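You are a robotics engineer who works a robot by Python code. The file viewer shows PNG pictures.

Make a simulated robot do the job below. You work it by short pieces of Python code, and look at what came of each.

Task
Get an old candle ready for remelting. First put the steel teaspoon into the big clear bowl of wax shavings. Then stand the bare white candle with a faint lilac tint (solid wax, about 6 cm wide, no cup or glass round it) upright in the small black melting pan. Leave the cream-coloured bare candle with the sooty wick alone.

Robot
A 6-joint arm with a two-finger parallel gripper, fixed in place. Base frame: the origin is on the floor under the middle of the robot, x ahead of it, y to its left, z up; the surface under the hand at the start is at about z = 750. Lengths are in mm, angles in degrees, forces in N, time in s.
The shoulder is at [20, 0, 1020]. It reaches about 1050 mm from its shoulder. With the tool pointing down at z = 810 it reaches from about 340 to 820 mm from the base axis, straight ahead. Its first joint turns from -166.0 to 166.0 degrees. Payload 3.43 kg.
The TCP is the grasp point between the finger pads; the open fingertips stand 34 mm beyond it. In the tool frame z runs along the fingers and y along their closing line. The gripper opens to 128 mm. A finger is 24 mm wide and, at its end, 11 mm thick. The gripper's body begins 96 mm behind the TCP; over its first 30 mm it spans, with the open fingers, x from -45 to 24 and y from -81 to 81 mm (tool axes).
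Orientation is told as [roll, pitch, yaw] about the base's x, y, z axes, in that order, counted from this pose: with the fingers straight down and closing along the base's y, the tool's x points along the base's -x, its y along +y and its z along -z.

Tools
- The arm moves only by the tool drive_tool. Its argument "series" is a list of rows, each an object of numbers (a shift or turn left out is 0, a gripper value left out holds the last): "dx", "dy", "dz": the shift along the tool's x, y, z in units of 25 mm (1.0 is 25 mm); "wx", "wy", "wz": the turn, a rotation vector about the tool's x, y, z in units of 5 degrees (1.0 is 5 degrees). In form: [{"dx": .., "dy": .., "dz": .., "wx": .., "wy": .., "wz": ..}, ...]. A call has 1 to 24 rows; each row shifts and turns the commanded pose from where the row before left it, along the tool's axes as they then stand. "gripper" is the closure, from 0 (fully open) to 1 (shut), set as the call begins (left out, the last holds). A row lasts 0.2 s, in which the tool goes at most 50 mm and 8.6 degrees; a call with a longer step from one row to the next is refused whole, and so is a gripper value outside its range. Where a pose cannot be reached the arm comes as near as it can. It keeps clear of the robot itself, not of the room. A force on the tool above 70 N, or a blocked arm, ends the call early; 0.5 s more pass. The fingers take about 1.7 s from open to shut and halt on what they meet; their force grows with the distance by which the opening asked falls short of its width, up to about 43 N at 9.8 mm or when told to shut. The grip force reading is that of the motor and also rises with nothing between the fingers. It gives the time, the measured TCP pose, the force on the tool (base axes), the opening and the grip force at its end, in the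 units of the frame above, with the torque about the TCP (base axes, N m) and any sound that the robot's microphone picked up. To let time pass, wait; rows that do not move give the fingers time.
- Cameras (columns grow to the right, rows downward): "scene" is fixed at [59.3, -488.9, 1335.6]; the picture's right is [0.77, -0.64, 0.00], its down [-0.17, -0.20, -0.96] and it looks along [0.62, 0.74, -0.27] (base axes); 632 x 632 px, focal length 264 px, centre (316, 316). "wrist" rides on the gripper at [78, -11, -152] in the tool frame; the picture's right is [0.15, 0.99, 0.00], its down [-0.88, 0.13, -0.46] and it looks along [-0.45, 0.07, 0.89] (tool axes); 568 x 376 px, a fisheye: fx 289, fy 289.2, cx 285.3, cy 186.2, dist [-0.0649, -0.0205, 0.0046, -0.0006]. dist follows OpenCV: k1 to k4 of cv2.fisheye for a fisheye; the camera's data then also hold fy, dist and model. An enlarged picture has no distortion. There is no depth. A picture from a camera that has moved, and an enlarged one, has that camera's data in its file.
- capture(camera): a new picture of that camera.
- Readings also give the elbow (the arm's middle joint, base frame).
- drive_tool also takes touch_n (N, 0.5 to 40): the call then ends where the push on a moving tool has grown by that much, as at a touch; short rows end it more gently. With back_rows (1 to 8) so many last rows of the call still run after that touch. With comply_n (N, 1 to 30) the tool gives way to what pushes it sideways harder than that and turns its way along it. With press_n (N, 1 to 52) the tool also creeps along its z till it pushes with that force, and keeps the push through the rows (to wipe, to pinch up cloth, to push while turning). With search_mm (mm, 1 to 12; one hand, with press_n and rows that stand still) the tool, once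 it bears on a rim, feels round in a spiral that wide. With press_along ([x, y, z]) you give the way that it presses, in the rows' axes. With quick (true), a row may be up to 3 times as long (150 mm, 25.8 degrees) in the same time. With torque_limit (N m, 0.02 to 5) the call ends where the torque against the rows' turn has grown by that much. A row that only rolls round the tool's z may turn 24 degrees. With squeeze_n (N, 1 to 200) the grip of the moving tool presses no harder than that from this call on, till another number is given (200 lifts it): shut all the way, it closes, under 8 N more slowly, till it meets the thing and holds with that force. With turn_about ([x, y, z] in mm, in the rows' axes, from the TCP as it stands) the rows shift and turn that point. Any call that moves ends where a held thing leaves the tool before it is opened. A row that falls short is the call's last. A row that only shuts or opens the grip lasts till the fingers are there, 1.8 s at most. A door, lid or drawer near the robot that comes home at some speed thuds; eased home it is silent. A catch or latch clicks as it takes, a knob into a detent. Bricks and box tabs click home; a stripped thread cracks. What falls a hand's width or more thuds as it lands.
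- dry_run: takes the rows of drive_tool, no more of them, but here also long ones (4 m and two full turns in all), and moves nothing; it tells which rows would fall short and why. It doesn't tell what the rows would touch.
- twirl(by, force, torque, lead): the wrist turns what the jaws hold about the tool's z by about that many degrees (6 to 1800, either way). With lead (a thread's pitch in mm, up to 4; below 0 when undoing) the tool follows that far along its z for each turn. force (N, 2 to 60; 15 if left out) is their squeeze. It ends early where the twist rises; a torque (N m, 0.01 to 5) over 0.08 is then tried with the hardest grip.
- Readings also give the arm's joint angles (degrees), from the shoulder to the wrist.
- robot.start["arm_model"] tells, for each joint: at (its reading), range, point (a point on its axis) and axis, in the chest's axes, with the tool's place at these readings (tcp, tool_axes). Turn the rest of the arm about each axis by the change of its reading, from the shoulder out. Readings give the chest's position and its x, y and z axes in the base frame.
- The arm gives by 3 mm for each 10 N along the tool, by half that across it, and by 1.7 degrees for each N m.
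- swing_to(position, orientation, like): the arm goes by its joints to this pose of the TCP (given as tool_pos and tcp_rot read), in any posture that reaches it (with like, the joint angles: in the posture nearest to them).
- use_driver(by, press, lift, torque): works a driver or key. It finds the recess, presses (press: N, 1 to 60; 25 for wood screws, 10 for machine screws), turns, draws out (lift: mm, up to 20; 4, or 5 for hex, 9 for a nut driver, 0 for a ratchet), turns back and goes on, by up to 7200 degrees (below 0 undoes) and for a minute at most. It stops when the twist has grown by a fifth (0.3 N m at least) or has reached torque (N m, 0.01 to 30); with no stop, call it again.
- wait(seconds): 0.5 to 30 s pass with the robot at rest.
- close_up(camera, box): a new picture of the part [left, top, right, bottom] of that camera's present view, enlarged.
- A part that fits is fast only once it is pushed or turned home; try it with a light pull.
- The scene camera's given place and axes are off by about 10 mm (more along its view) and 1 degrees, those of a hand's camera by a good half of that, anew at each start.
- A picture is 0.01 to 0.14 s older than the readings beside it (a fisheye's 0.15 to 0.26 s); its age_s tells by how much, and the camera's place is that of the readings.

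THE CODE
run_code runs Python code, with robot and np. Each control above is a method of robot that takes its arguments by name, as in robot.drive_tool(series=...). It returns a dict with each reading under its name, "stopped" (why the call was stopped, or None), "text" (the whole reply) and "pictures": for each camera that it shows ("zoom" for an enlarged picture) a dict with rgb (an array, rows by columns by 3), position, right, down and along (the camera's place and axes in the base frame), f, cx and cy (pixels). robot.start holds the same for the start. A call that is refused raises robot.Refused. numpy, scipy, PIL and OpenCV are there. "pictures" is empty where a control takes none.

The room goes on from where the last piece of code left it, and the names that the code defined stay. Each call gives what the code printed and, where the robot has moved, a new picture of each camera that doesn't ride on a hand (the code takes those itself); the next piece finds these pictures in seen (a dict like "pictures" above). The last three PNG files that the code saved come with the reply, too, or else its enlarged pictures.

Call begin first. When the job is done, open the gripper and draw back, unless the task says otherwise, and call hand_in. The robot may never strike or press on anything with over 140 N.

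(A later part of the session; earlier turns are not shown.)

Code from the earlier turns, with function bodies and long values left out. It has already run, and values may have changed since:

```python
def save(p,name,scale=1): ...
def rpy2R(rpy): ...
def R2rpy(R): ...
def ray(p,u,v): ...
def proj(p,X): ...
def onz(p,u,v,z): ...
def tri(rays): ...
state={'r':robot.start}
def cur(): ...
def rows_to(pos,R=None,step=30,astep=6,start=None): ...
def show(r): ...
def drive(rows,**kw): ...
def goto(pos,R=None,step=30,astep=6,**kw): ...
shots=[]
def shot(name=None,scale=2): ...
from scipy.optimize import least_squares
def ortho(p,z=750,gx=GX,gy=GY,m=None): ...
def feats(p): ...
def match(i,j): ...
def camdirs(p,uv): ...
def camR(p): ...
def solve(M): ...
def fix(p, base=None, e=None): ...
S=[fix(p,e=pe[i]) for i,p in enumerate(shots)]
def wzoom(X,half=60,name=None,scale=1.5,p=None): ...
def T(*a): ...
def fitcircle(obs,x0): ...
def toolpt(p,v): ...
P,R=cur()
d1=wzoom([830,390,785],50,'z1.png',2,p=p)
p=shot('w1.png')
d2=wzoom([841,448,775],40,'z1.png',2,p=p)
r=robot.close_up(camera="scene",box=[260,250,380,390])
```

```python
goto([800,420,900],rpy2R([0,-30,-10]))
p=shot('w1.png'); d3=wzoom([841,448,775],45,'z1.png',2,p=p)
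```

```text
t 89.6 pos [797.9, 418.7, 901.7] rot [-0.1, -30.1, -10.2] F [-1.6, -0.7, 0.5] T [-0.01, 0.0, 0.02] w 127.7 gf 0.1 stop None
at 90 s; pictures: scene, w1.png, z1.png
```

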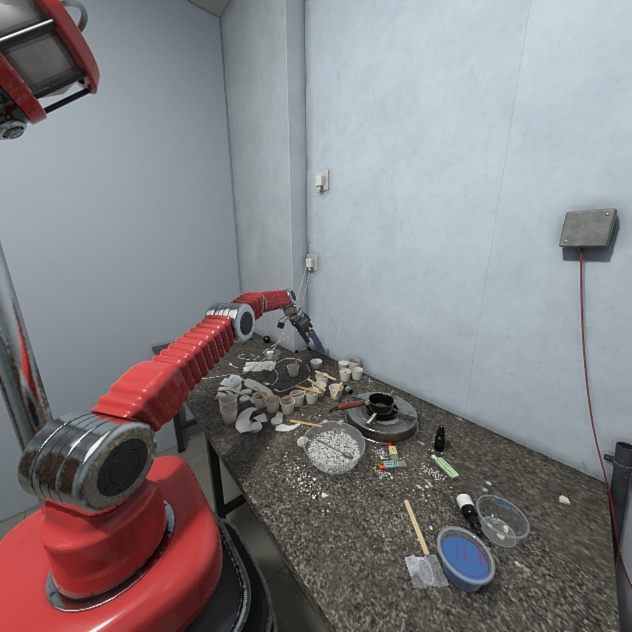

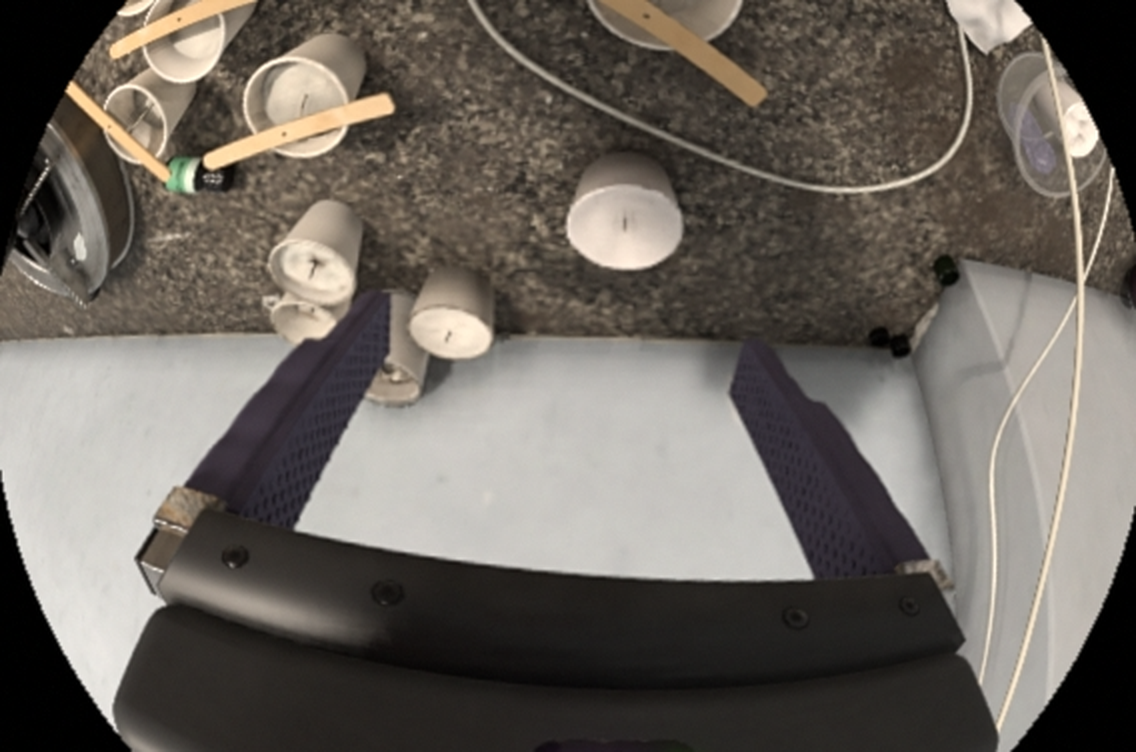

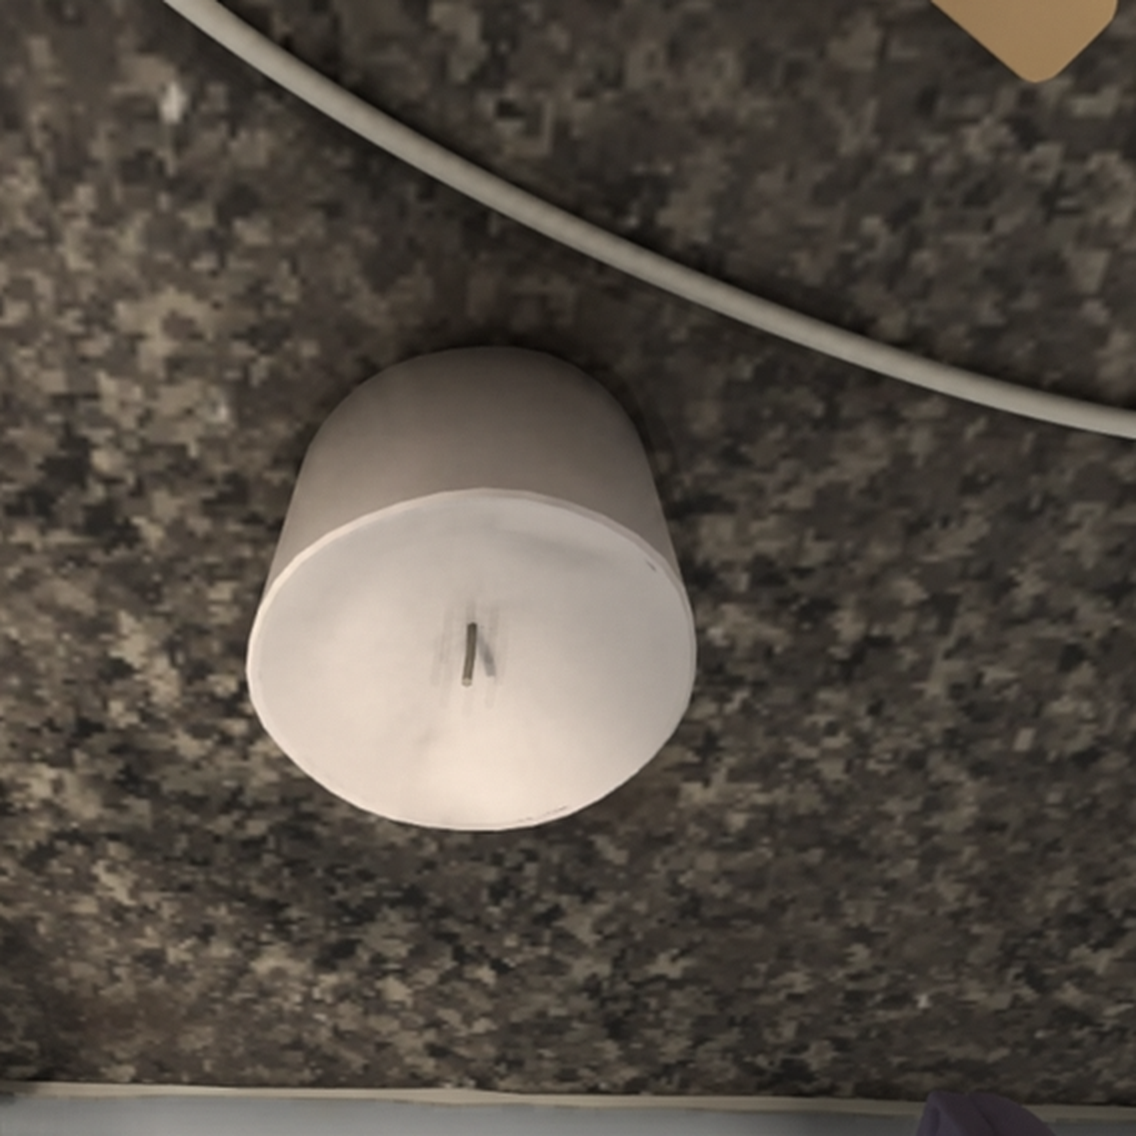

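```python
top=fitcircle([(d1,[(586,700),(715,617),(845,696),(712,788)],2),(d2,[(310,575),(520,418),(759,600),(535,770),(360,700),(690,473)],2),(d3,[(247,670),(490,488),(696,650),(475,831),(320,540),(650,543)],2)],[841,448,785,29]); print('top',top)
print('wick base',T((d1,712,677),(d2,535,560),(d3,472,625)),'tip',T((d1,710,711),(d2,527,610),(d3,467,684)))
for p_,pts in [(d1,[(712,521),(630,550),(790,548)]),(d2,[(545,292),(420,330),(680,350)]),(d3,[(490,346),(350,392),(610,392)])]:
    print([np.hypot(*(onz(p_,u/2,v/2,750.5)[:2]-top[0][:2])).round(1) for u,v in pts])
print('cable',[onz(d3,u/2,v/2,752) for u,v in [(300,75),(550,222),(800,330),(1100,420)]])
print('cream',onz(d1,116/2,730/2,790))
print('stick ends',T((d1,592,268),)if False else '', tri([ray(fix(shots[-2]),492/2,79/2),ray(fix(shots[-1]),390/2,104/2)]), tri([ray(fix(shots[-2]),731/2,240/2),ray(fix(shots[-1]),760/2,100/2)]))
print(state['r']['joint angles'])
```

```text
top (array([839.05, 439.51, 786.07,  28.62]), np.float64(1.2019818991530116))
wick base (array([839.25, 439.55, 776.78]), [0.6, 0.4, 0.6]) tip (array([839.58, 438.98, 787.14]), [0.7, 0.5, 0.8])
[np.float64(23.8), np.float64(23.9), np.float64(23.3)]
[np.float64(22.6), np.float64(22.9), np.float64(23.3)]
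[np.float64(21.9), np.float64(22.6), np.float64(22.7)]
cable [array([781.17, 417.05, 752.  ]), array([799.21, 446.86, 752.  ]), array([813.72, 479.09, 752.  ]), array([826.61, 519.51, 752.  ])]
cream [921.33 332.21 790.  ]
stick ends  (array([755.29, 342.11, 796.37]), [0.6, 0.6]) (array([752.57, 489.52, 798.52]), [0.4, 0.4])
[-34.1, 68.1, 0.0, 29.0, -23.4, 62.4, 51.4]
at 90 s; pictures: none, as the robot has not moved
```

```python
C=np.array([839.2,439.5,785.5])
Rg=rpy2R([0,-33,28.2])
tcpC=C-Rg@np.array([5,0,28.5]); print(tcpC)
pre=tcpC+np.array([-8,-4,35])
print(robot.dry_run(series=rows_to(pre,Rg,step=40,astep=8)+rows_to(tcpC,Rg,start=(pre,Rg)))['text'])
goto([800,420,890],Rg,gripper=0.36,step=15,astep=4)
goto(pre,Rg,step=10)
p=shot('w1.png'); e1=wzoom(C,75,'z1.png',2,p=p); print(state['r']['joint angles'])
top2=fitcircle([(d1,[(586,700),(715,617),(845,696),(712,788)],2)],[841,448,785,29])
```

```text
[829.22 434.15 812.13]
every row is in reach
t 93.1 pos [800.8, 420.3, 888.9] rot [-0.2, -32.9, 28.3] F [-0.7, 0.1, 0.0] T [0.02, -0.03, -0.02] w 83.4 gf 0.0 stop None
t 95.4 pos [822.4, 429.6, 848.0] rot [0.1, -32.8, 28.1] F [0.5, 0.0, -0.4] T [-0.07, 0.01, 0.02] w 82.3 gf 0.0 stop None
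[-28.2, 65.7, 0.0, 42.4, 0.0, 39.1, 0.0]
at 96 s; pictures: scene, w1.png, z1.png
```

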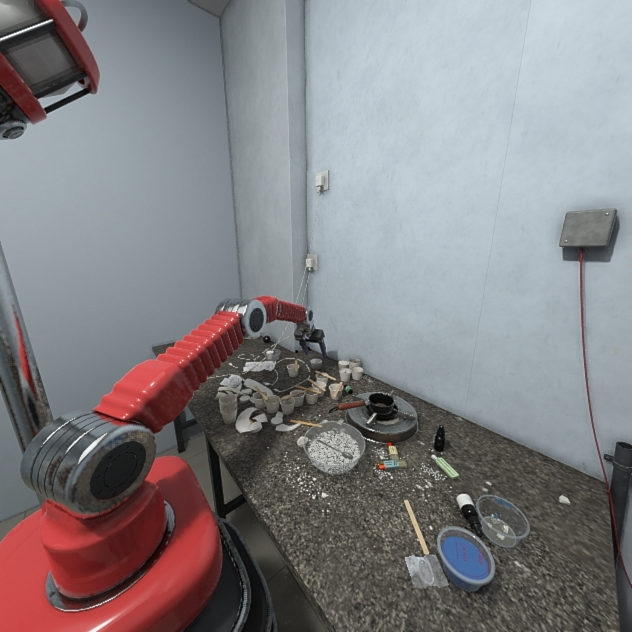

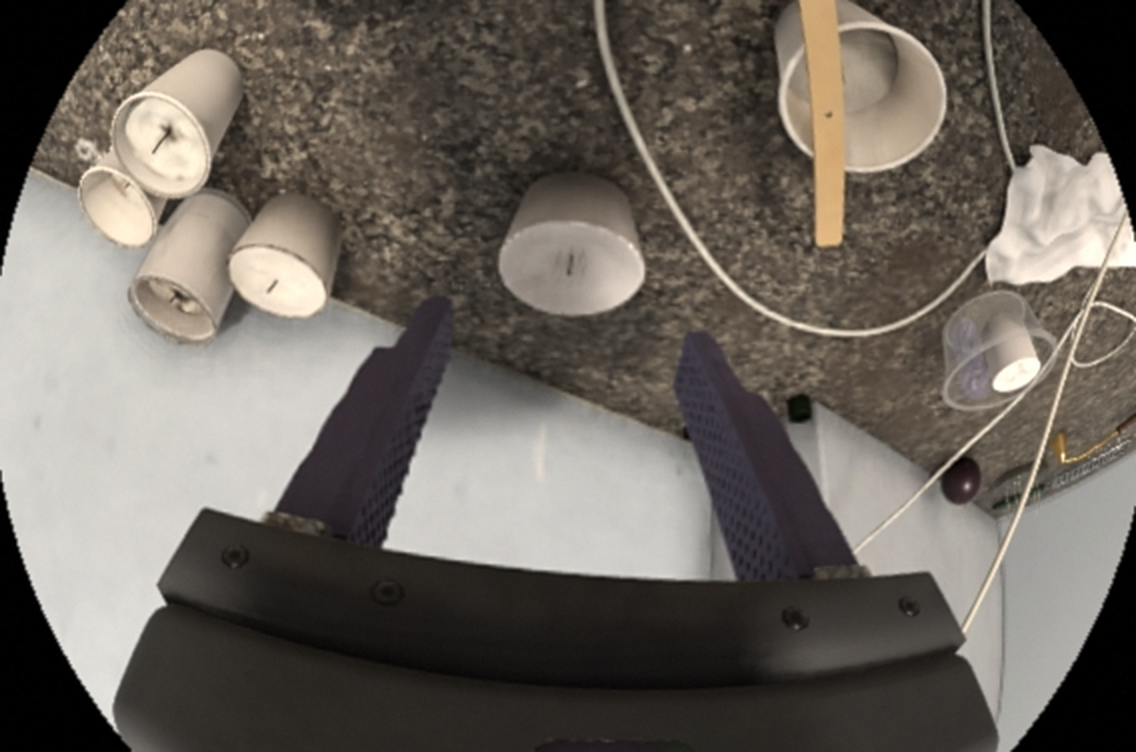

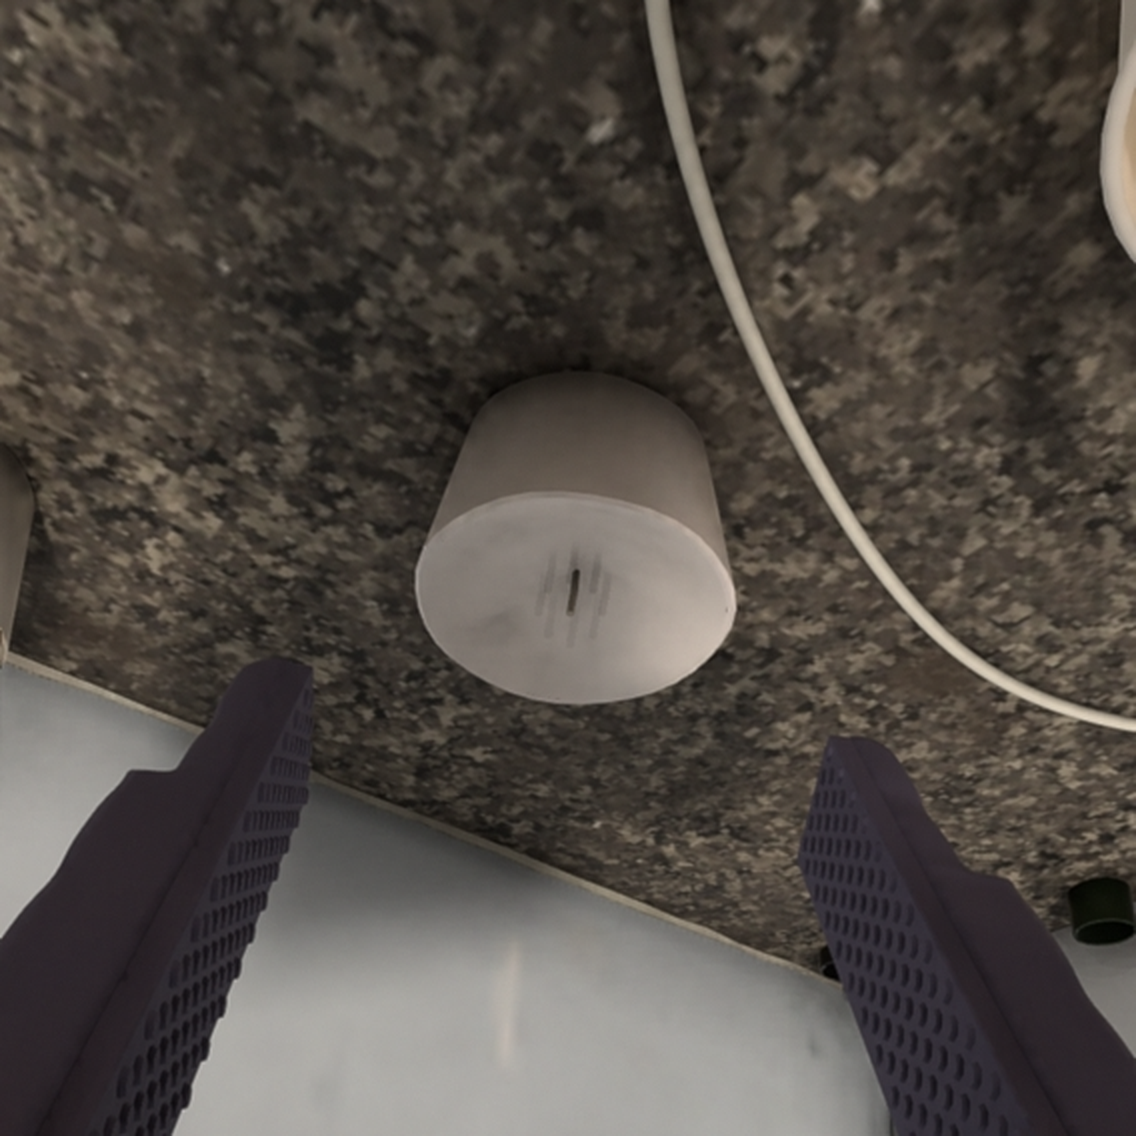

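```python
obsC=[(d1,[(586,700),(715,617),(845,696),(712,788)],2),(d2,[(310,575),(520,418),(759,600),(535,770),(360,700),(690,473)],2),(d3,[(247,670),(490,488),(696,650),(475,831),(320,540),(650,543)],2),(e1,[(415,585),(560,491),(737,603),(578,704)],2)]
print(fitcircle(obsC,[841,448,785,29]))
print('wick base',T((d1,712,677),(d2,535,560),(d3,472,625),(e1,576,571)))
goto(tcpC+[0,0,8],Rg,step=5,touch_n=3)
goto(tcpC,Rg,step=2,touch_n=3)
p=shot('w1.png'); e2=wzoom(C,60,'z1.png',2,p=p)
print(p['tool'][1].T@(C-p['tool'][0]))
r=robot.close_up(camera="scene",box=[295,340,340,385]); save(r['pictures']['zoom'],'z3.png',1.5)
```

```text
(array([839.01, 439.57, 785.97,  28.65]), np.float64(1.2867773432390806))
wick base (array([839.27, 439.58, 776.66]), [0.5, 0.4, 0.7, 0.2])
t 97.6 pos [828.3, 434.3, 822.4] rot [0.4, -33.1, 28.1] F [-0.4, 0.6, 0.0] T [0.0, 0.0, -0.02] w 82.3 gf 0.1 stop None
t 99.2 pos [829.4, 432.9, 809.7] rot [-0.1, -33.3, 28.3] F [0.6, 0.1, -0.8] T [0.01, -0.01, 0.0] w 82.3 gf 0.0 stop None
[ 3.61  1.17 26.82]
at 100 s; pictures: scene, w1.png, z1.png, z3.png
```

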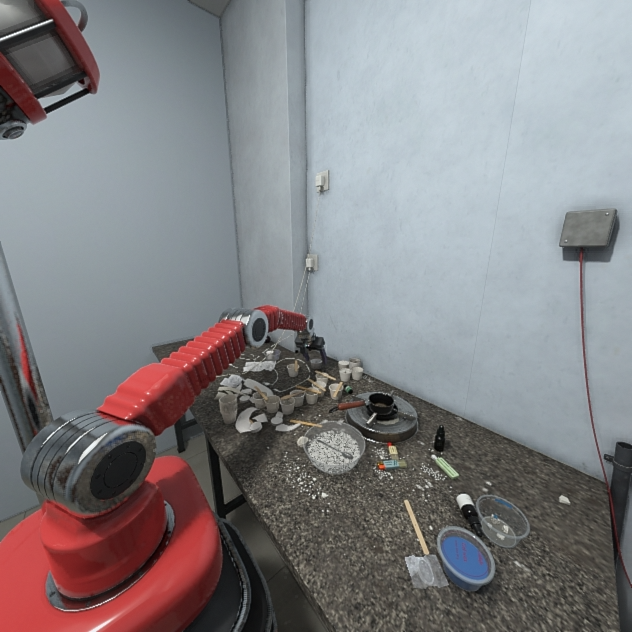

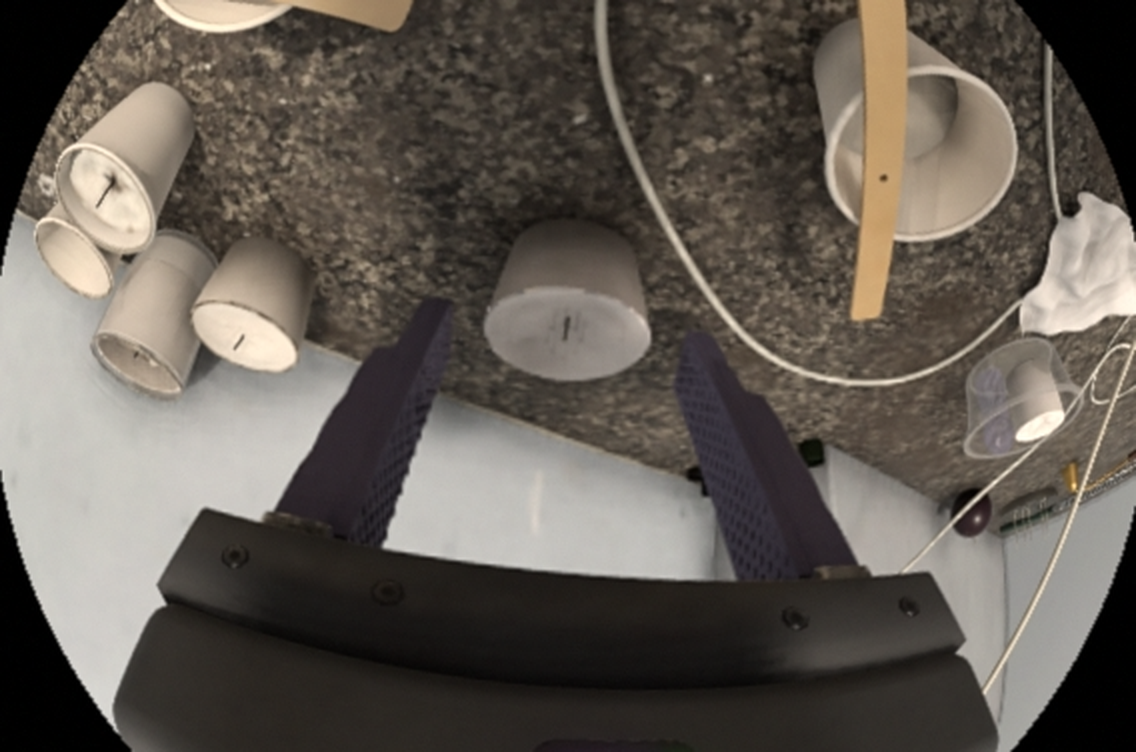

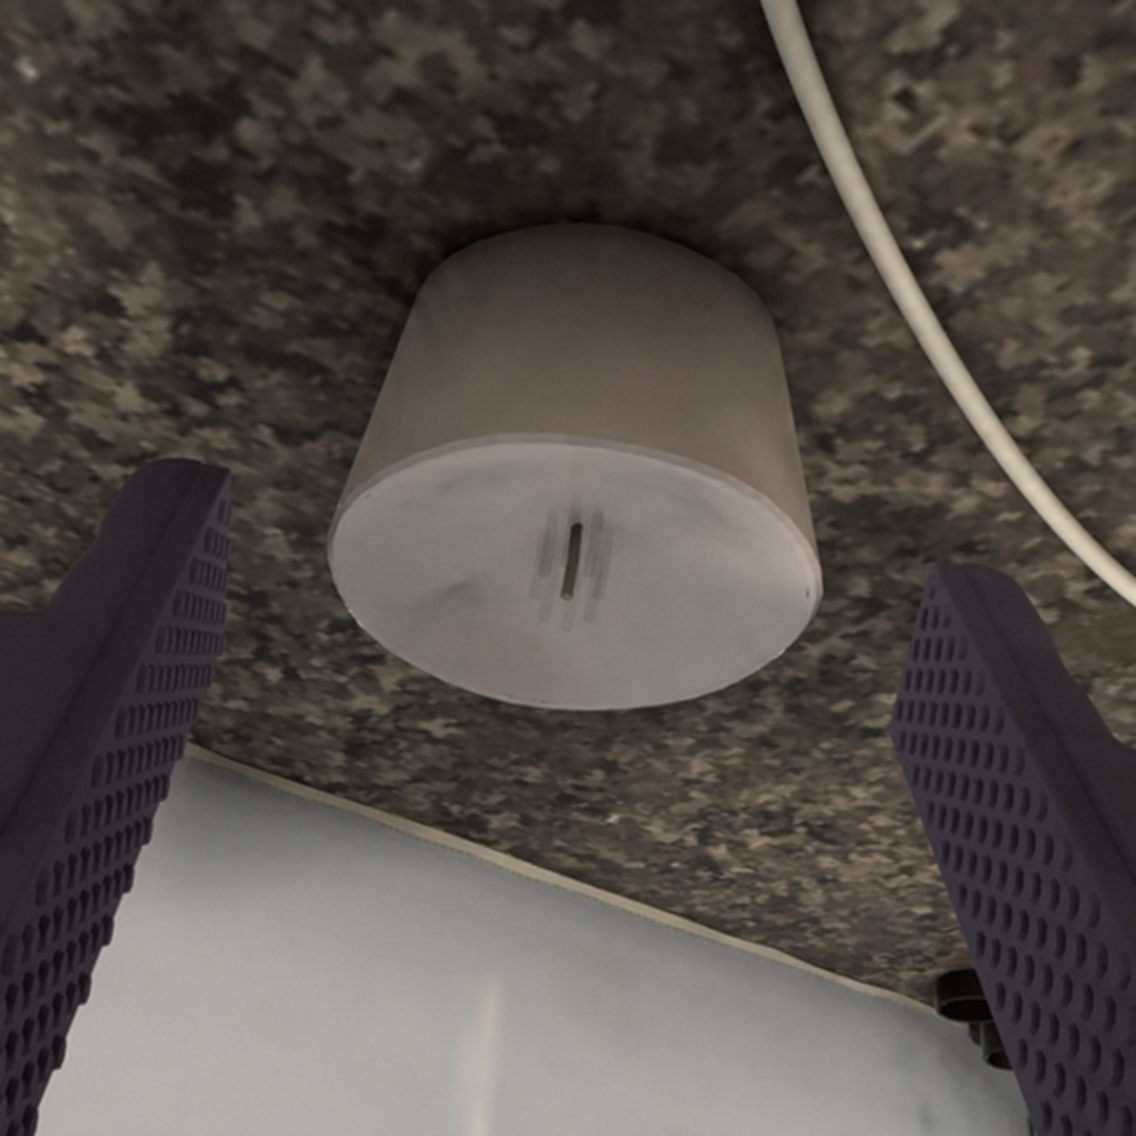

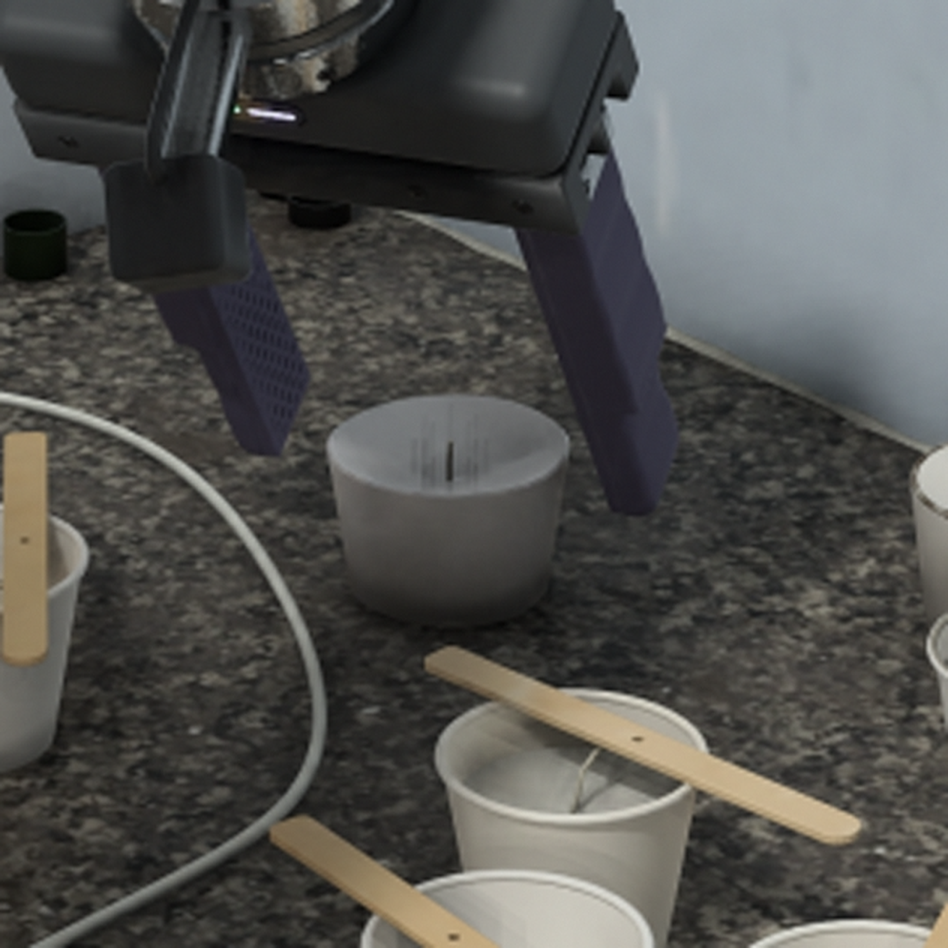

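```python
P,R=cur()
d=R.T@np.array([0,0,1.2])+np.array([0,1.0,0])
drive([dict(dx=d[0]/25,dy=d[1]/25,dz=d[2]/25),{}])
P,R=cur(); print(R.T@(C-P))
drive([{}]*8,gripper=1.0,squeeze_n=16)
p=shot(); e3=wzoom(C,60,'z1.png',1.5,p=p)
P,R=cur(); Ct=R.T@(C-P); up_t=R.T@np.array([0,0,1.]); print(Ct,up_t)
goto(P+[-3,-1.5,15],R,step=3)
p=shot(); e4=wzoom(toolpt(p,Ct),60,'z2.png',1.5,p=p); show(state['r'])
r=robot.close_up(camera="scene",box=[290,335,345,390]); save(r['pictures']['zoom'],'z3.png',1.5)
```

```text
t 100.3 pos [829.0, 434.8, 811.7] rot [-0.1, -33.3, 28.3] F [0.6, -0.5, -1.2] T [-0.03, 0.03, 0.0] w 82.3 gf 0.0 stop None
[ 5.02 -0.65 28.05]
t 104.0 pos [829.0, 434.5, 811.6] rot [-0.3, -32.8, 28.3] F [-0.3, 0.5, -1.7] T [0.01, 0.02, -0.02] w 55.5 gf 12.7 stop None
[ 4.66  0.75 27.67] [-0.54 -0.   -0.84]
t 106.6 pos [826.1, 432.3, 826.5] rot [-0.2, -32.8, 28.2] F [0.0, -0.3, -0.2] T [-0.02, -0.01, 0.01] w 55.5 gf 13.0 stop None
t 107.1 pos [826.5, 432.3, 826.3] rot [-0.1, -32.8, 28.2] F [-0.3, 0.3, -0.9] T [0.02, -0.01, 0.01] w 55.5 gf 13.2 stop None
at 107 s; pictures: scene, z1.png, z2.png, z3.png
```

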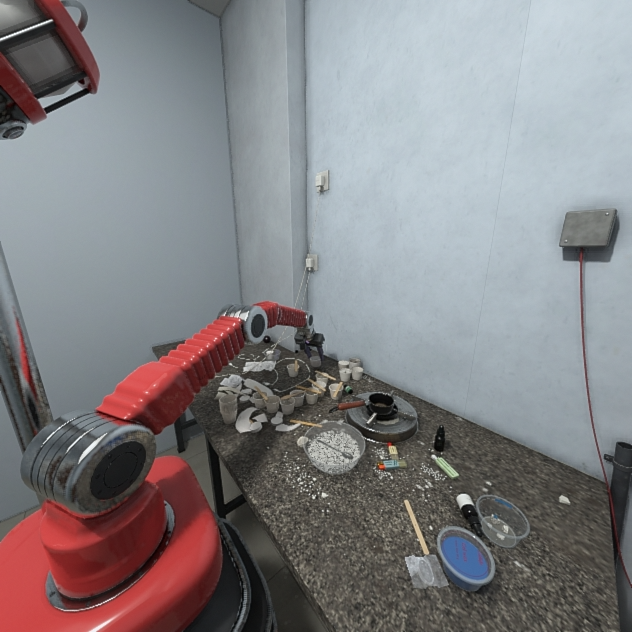

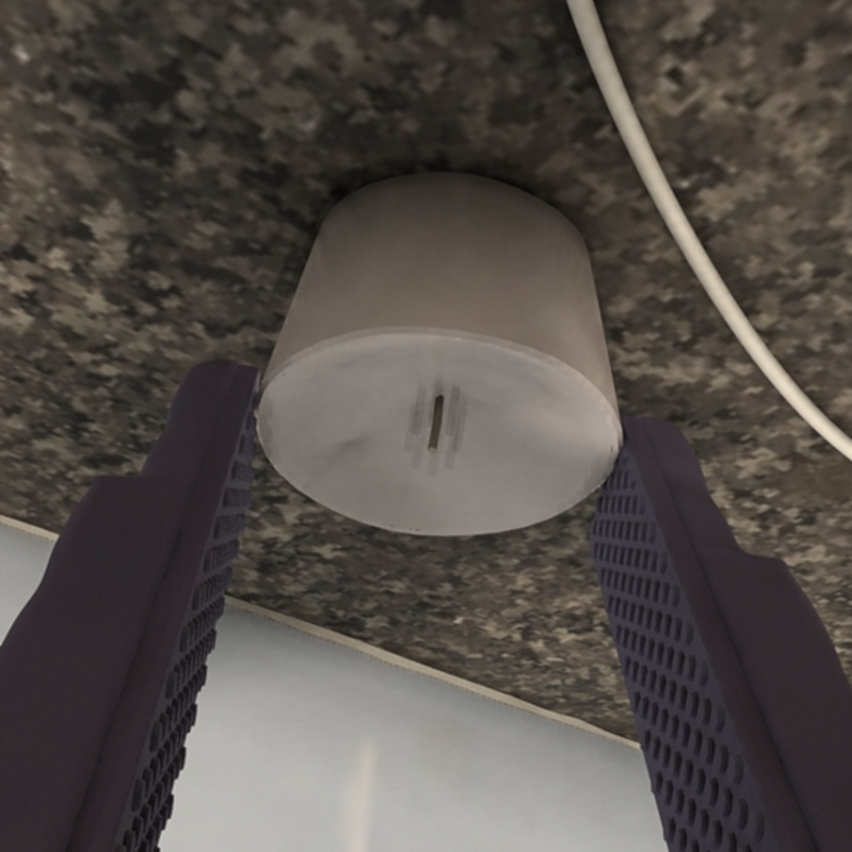

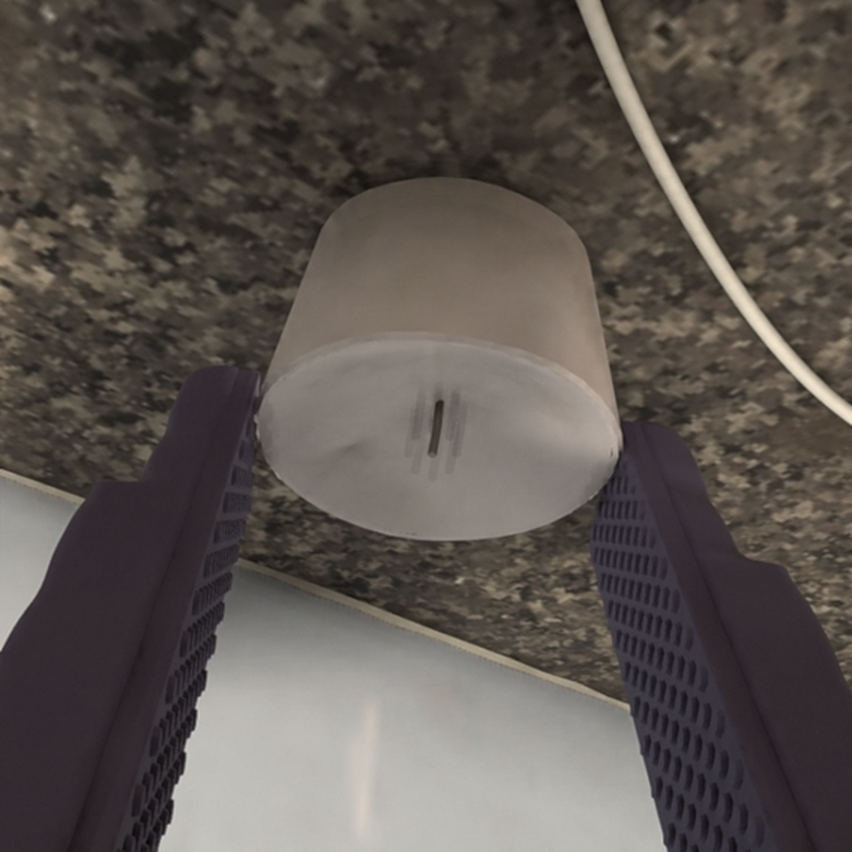

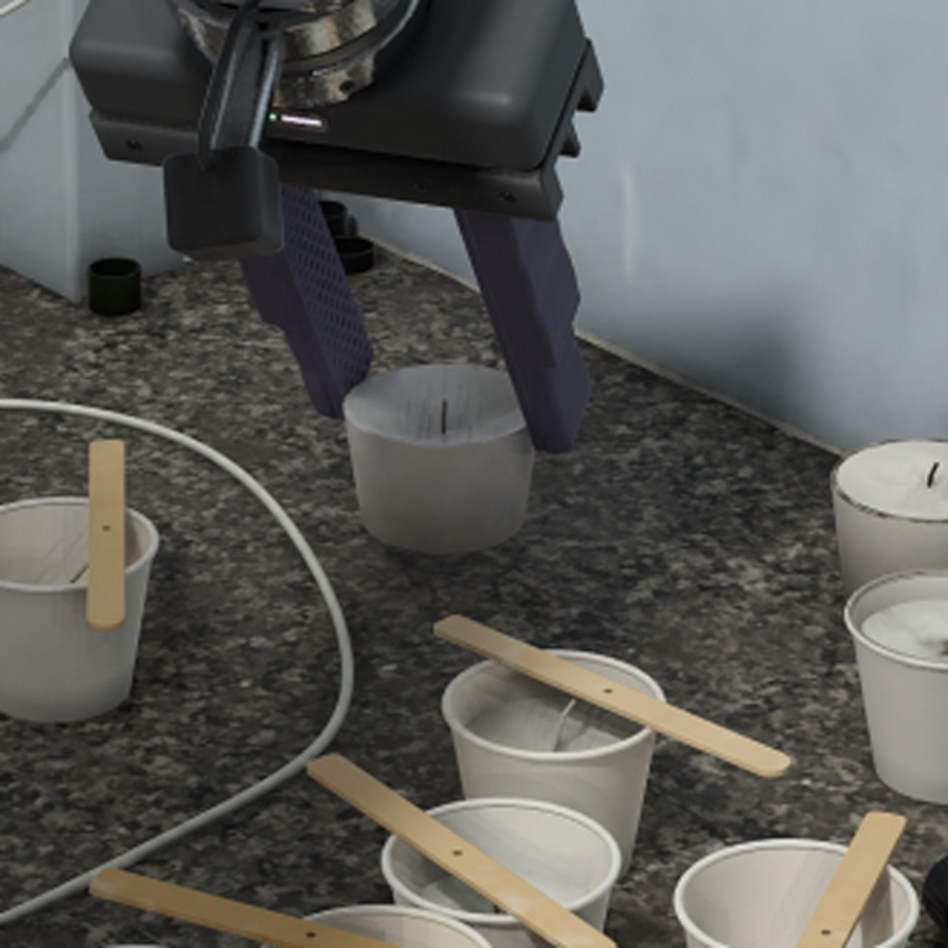

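```python
P,R=cur()
goto([800,418,945],Rg,step=10)
Rp=rpy2R([0,-32.8,0])
PAN=np.array([729.4,-26.1,840.7])
over=np.array([729.4,-26.1,915])-Rp@np.array([Ct[0],0,Ct[2]]); print(over)
print(robot.dry_run(series=rows_to(over,Rp,step=100))['text'])
goto([720,200,950],rpy2R([0,-32.8,15]),step=15)
goto(over,Rp,step=15)
p=shot('w1.png'); f1=wzoom([729,-26,870],85,'z1.png',2,p=p); show(state['r'])
r=robot.close_up(camera="scene",box=[345,355,420,430]); save(r['pictures']['zoom'],'z3.png',1.5)
```

```text
t 110.2 pos [798.2, 419.9, 944.7] rot [-0.3, -33.1, 28.4] F [0.3, -0.3, -0.9] T [0.01, -0.01, 0.02] w 55.5 gf 12.9 stop None
[718.33 -26.1  940.78]
every row is in reach
t 114.0 pos [720.9, 198.4, 949.0] rot [0.3, -33.0, 14.8] F [0.3, -0.3, 0.2] T [-0.02, 0.01, -0.03] w 55.5 gf 12.6 stop None
t 117.7 pos [717.9, -24.6, 941.9] rot [-0.4, -33.0, 0.1] F [-0.2, 0.2, -0.4] T [-0.04, 0.0, -0.02] w 55.5 gf 13.1 stop None
t 118.2 pos [717.8, -24.6, 942.0] rot [-0.4, -33.0, 0.1] F [0.5, -0.4, -0.8] T [-0.01, 0.04, 0.03] w 55.5 gf 13.0 stop None
at 118 s; pictures: scene, w1.png, z1.png, z3.png
```

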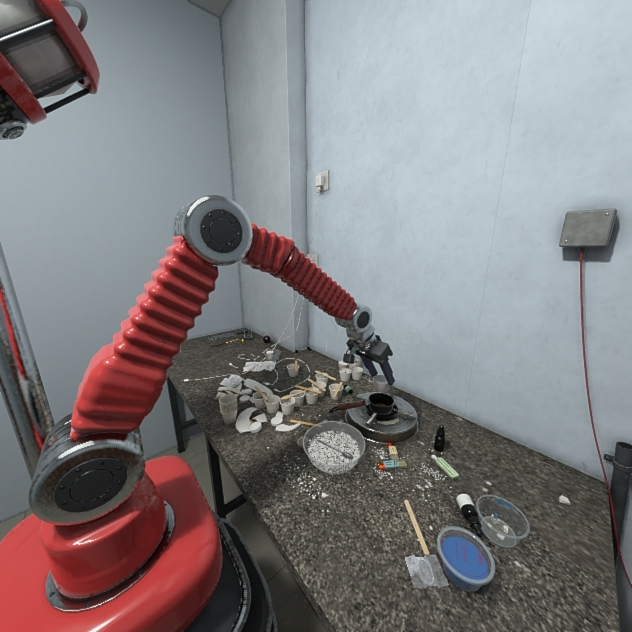

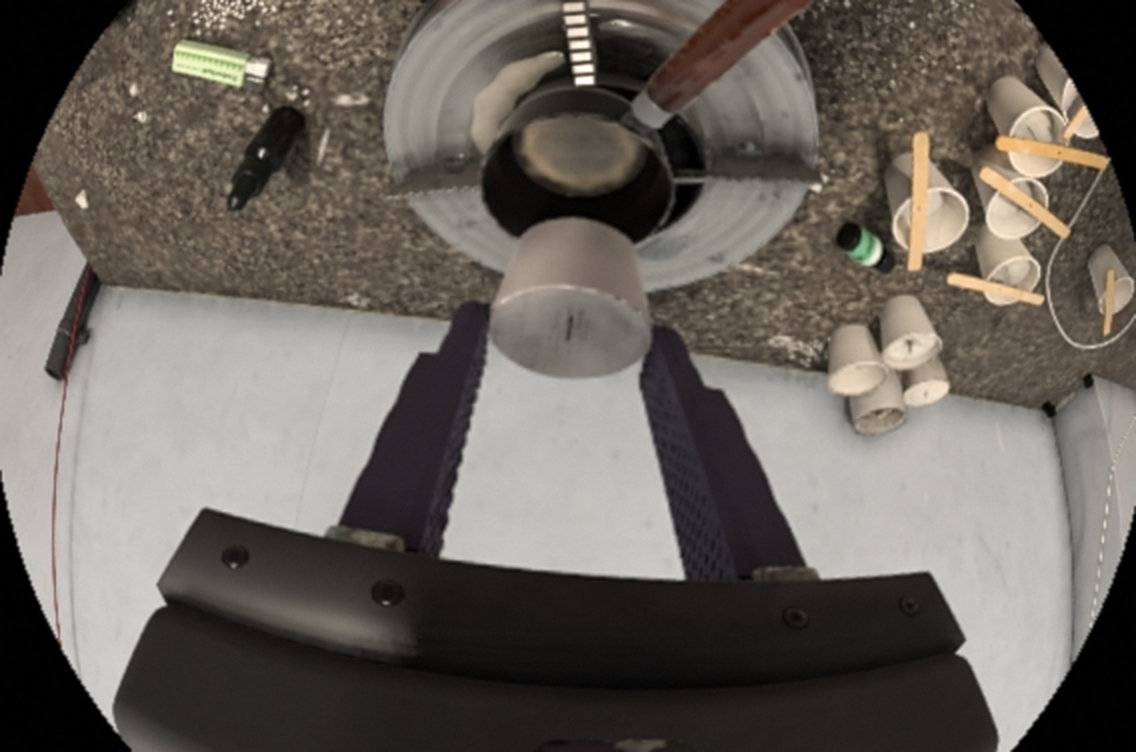

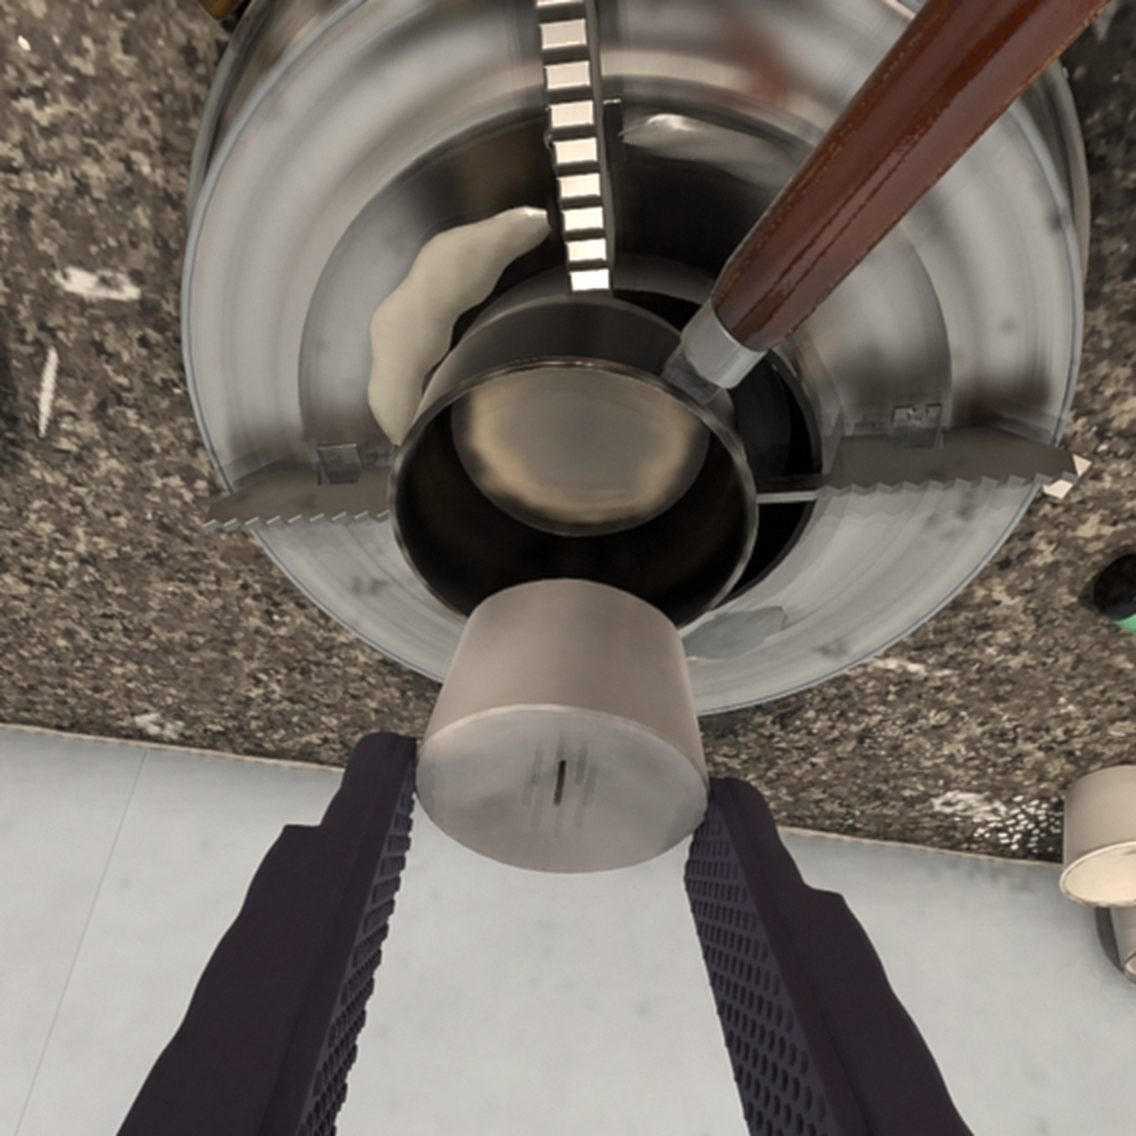

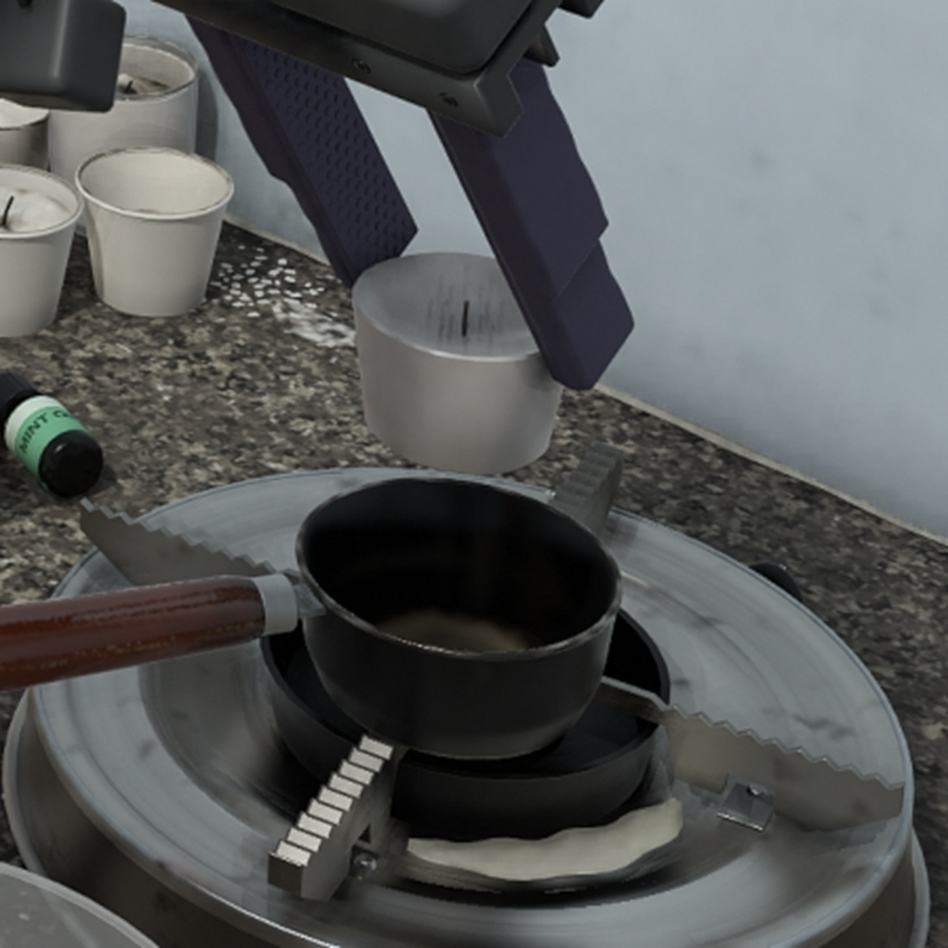

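```python
pts=[(392,490),(560,362),(756,505),(430,590),(725,590),(440,398)]
print([np.hypot(*(onz(f1,u/2,v/2,840.7)[:2]-PAN[:2])).round(1) for u,v in pts])
print(proj(f1,[toolpt(p,Ct+up_t*(776.7-785.5))])*2,'seen 562,762')
Ct0=np.array([Ct[0],0,Ct[2]])
def tcp_for(ztop,R=Rp): return np.array([729.4,-26.1,ztop])-R@Ct0
def report():
    P,R=cur(); print('candle top',P+R@Ct0,'corner z',(P+R@np.array([12,33,34]))[2].round(1),(P+R@np.array([12,-33,34]))[2].round(1))
goto(tcp_for(882),Rp,step=6); report()
goto(tcp_for(858),Rp,step=3,touch_n=2.5); report()
p=shot(); f2=wzoom([729,-26,845],65,'z1.png',2,p=p); show(state['r'])
r=robot.close_up(camera="scene",box=[355,375,410,430]); save(r['pictures']['zoom'],'z3.png',1.5)
```

```text
[np.float64(42.9), np.float64(43.2), np.float64(41.1), np.float64(41.8), np.float64(39.3), np.float64(44.2)]
[[564.6  769.86]] seen 562,762
t 119.8 pos [718.5, -25.8, 907.4] rot [-0.1, -32.6, -0.1] F [-0.3, -0.3, -1.0] T [0.0, -0.03, 0.03] w 55.5 gf 13.2 stop None
candle top [729.48 -25.87 881.58] corner z 872.2 872.3
t 121.8 pos [717.9, -25.3, 883.5] rot [0.4, -32.9, 0.0] F [0.5, -0.3, -1.3] T [0.01, 0.03, 0.01] w 55.5 gf 13.2 stop None
candle top [729.01 -25.11 857.74] corner z 848.6 848.2
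t 122.3 pos [718.1, -25.7, 883.3] rot [0.4, -32.8, 0.1] F [0.6, -0.1, -0.2] T [0.0, -0.01, 0.0] w 55.5 gf 12.7 stop None
at 122 s; pictures: scene, z1.png, z3.png
```

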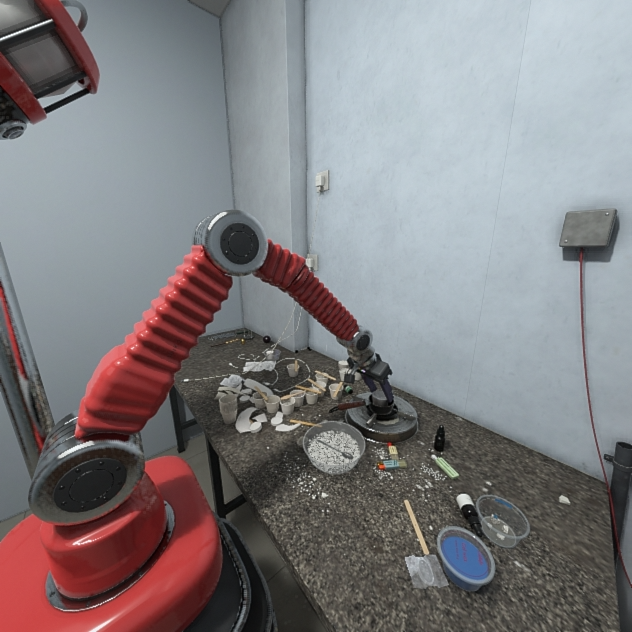

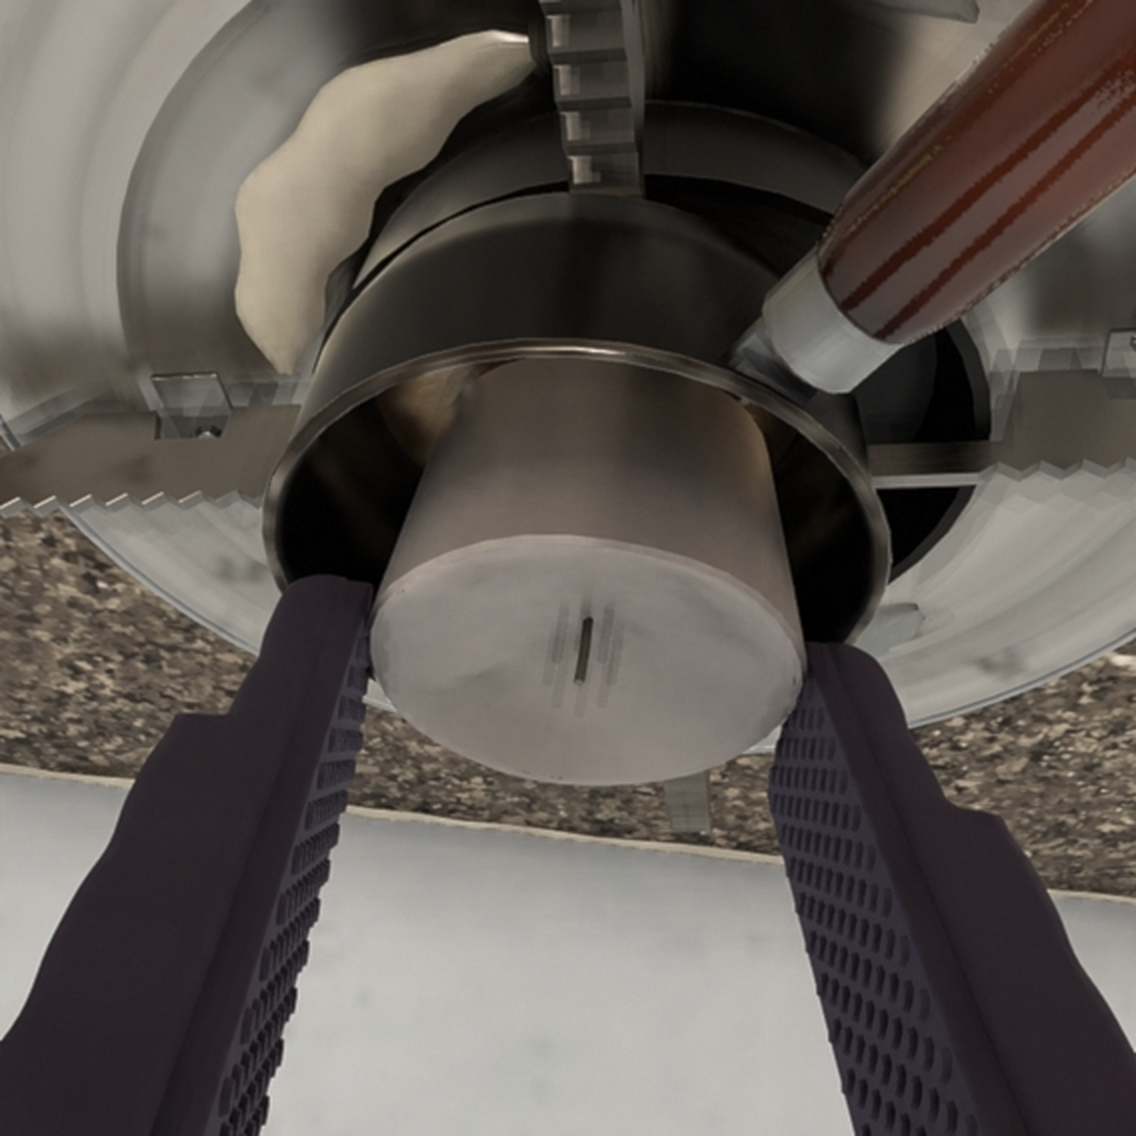

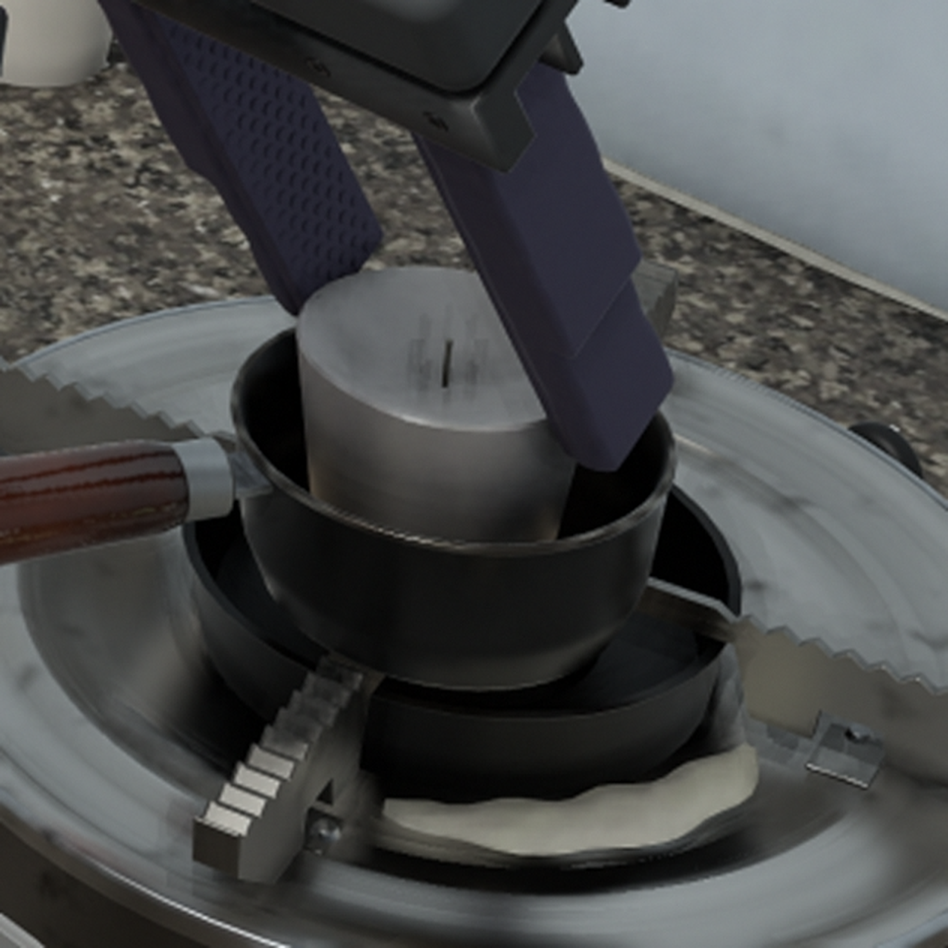

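```python
o2=(f2,[(270,530),(300,443),(400,376),(560,346),(700,371),(820,435),(884,560),(855,633)],2)
o1=(f1,pts,2)
print(fitcircle([o2],[729,-26,840,41.5]))
def fit_fixed(o):
    s=least_squares(lambda x:[np.hypot(*(onz(o[0],u/2,v/2,x[2])[:2]-x[:2]))-41.56 for u,v in o[1]],[729,-26,840]); return s.x,s.fun
print(fit_fixed(o1)); print(fit_fixed(o2))
oc=(f2,[(371,640),(420,565),(570,535),(720,570),(806,670),(750,752),(590,785),(440,745)],2)
s_=least_squares(lambda x:[np.hypot(*(onz(f2,u/2,v/2,x[2])[:2]-x[:2]))-28.65 for u,v in oc[1]],[729,-26,858]); print(s_.x,s_.fun); report()
```

```text
(array([564.51, -40.4 , 968.26,   0.  ]), np.float64(1.2267284133250236e-06))
(array([727.81, -27.62, 840.48]), array([-0.27, -0.34,  0.35,  0.16, -0.29,  0.37]))
(array([731.35, -25.71, 840.09]), array([ 0.1 ,  0.01, -0.27,  0.22, -0.08,  0.04,  0.09, -0.12]))
[729.38 -23.5  858.1 ] [-0.63  0.66  0.12 -0.27 -0.15  0.08  0.26 -0.1 ]
candle top [729.17 -25.49 857.52] corner z 848.4 848.0
at 122 s; pictures: none, as the robot has not moved
```

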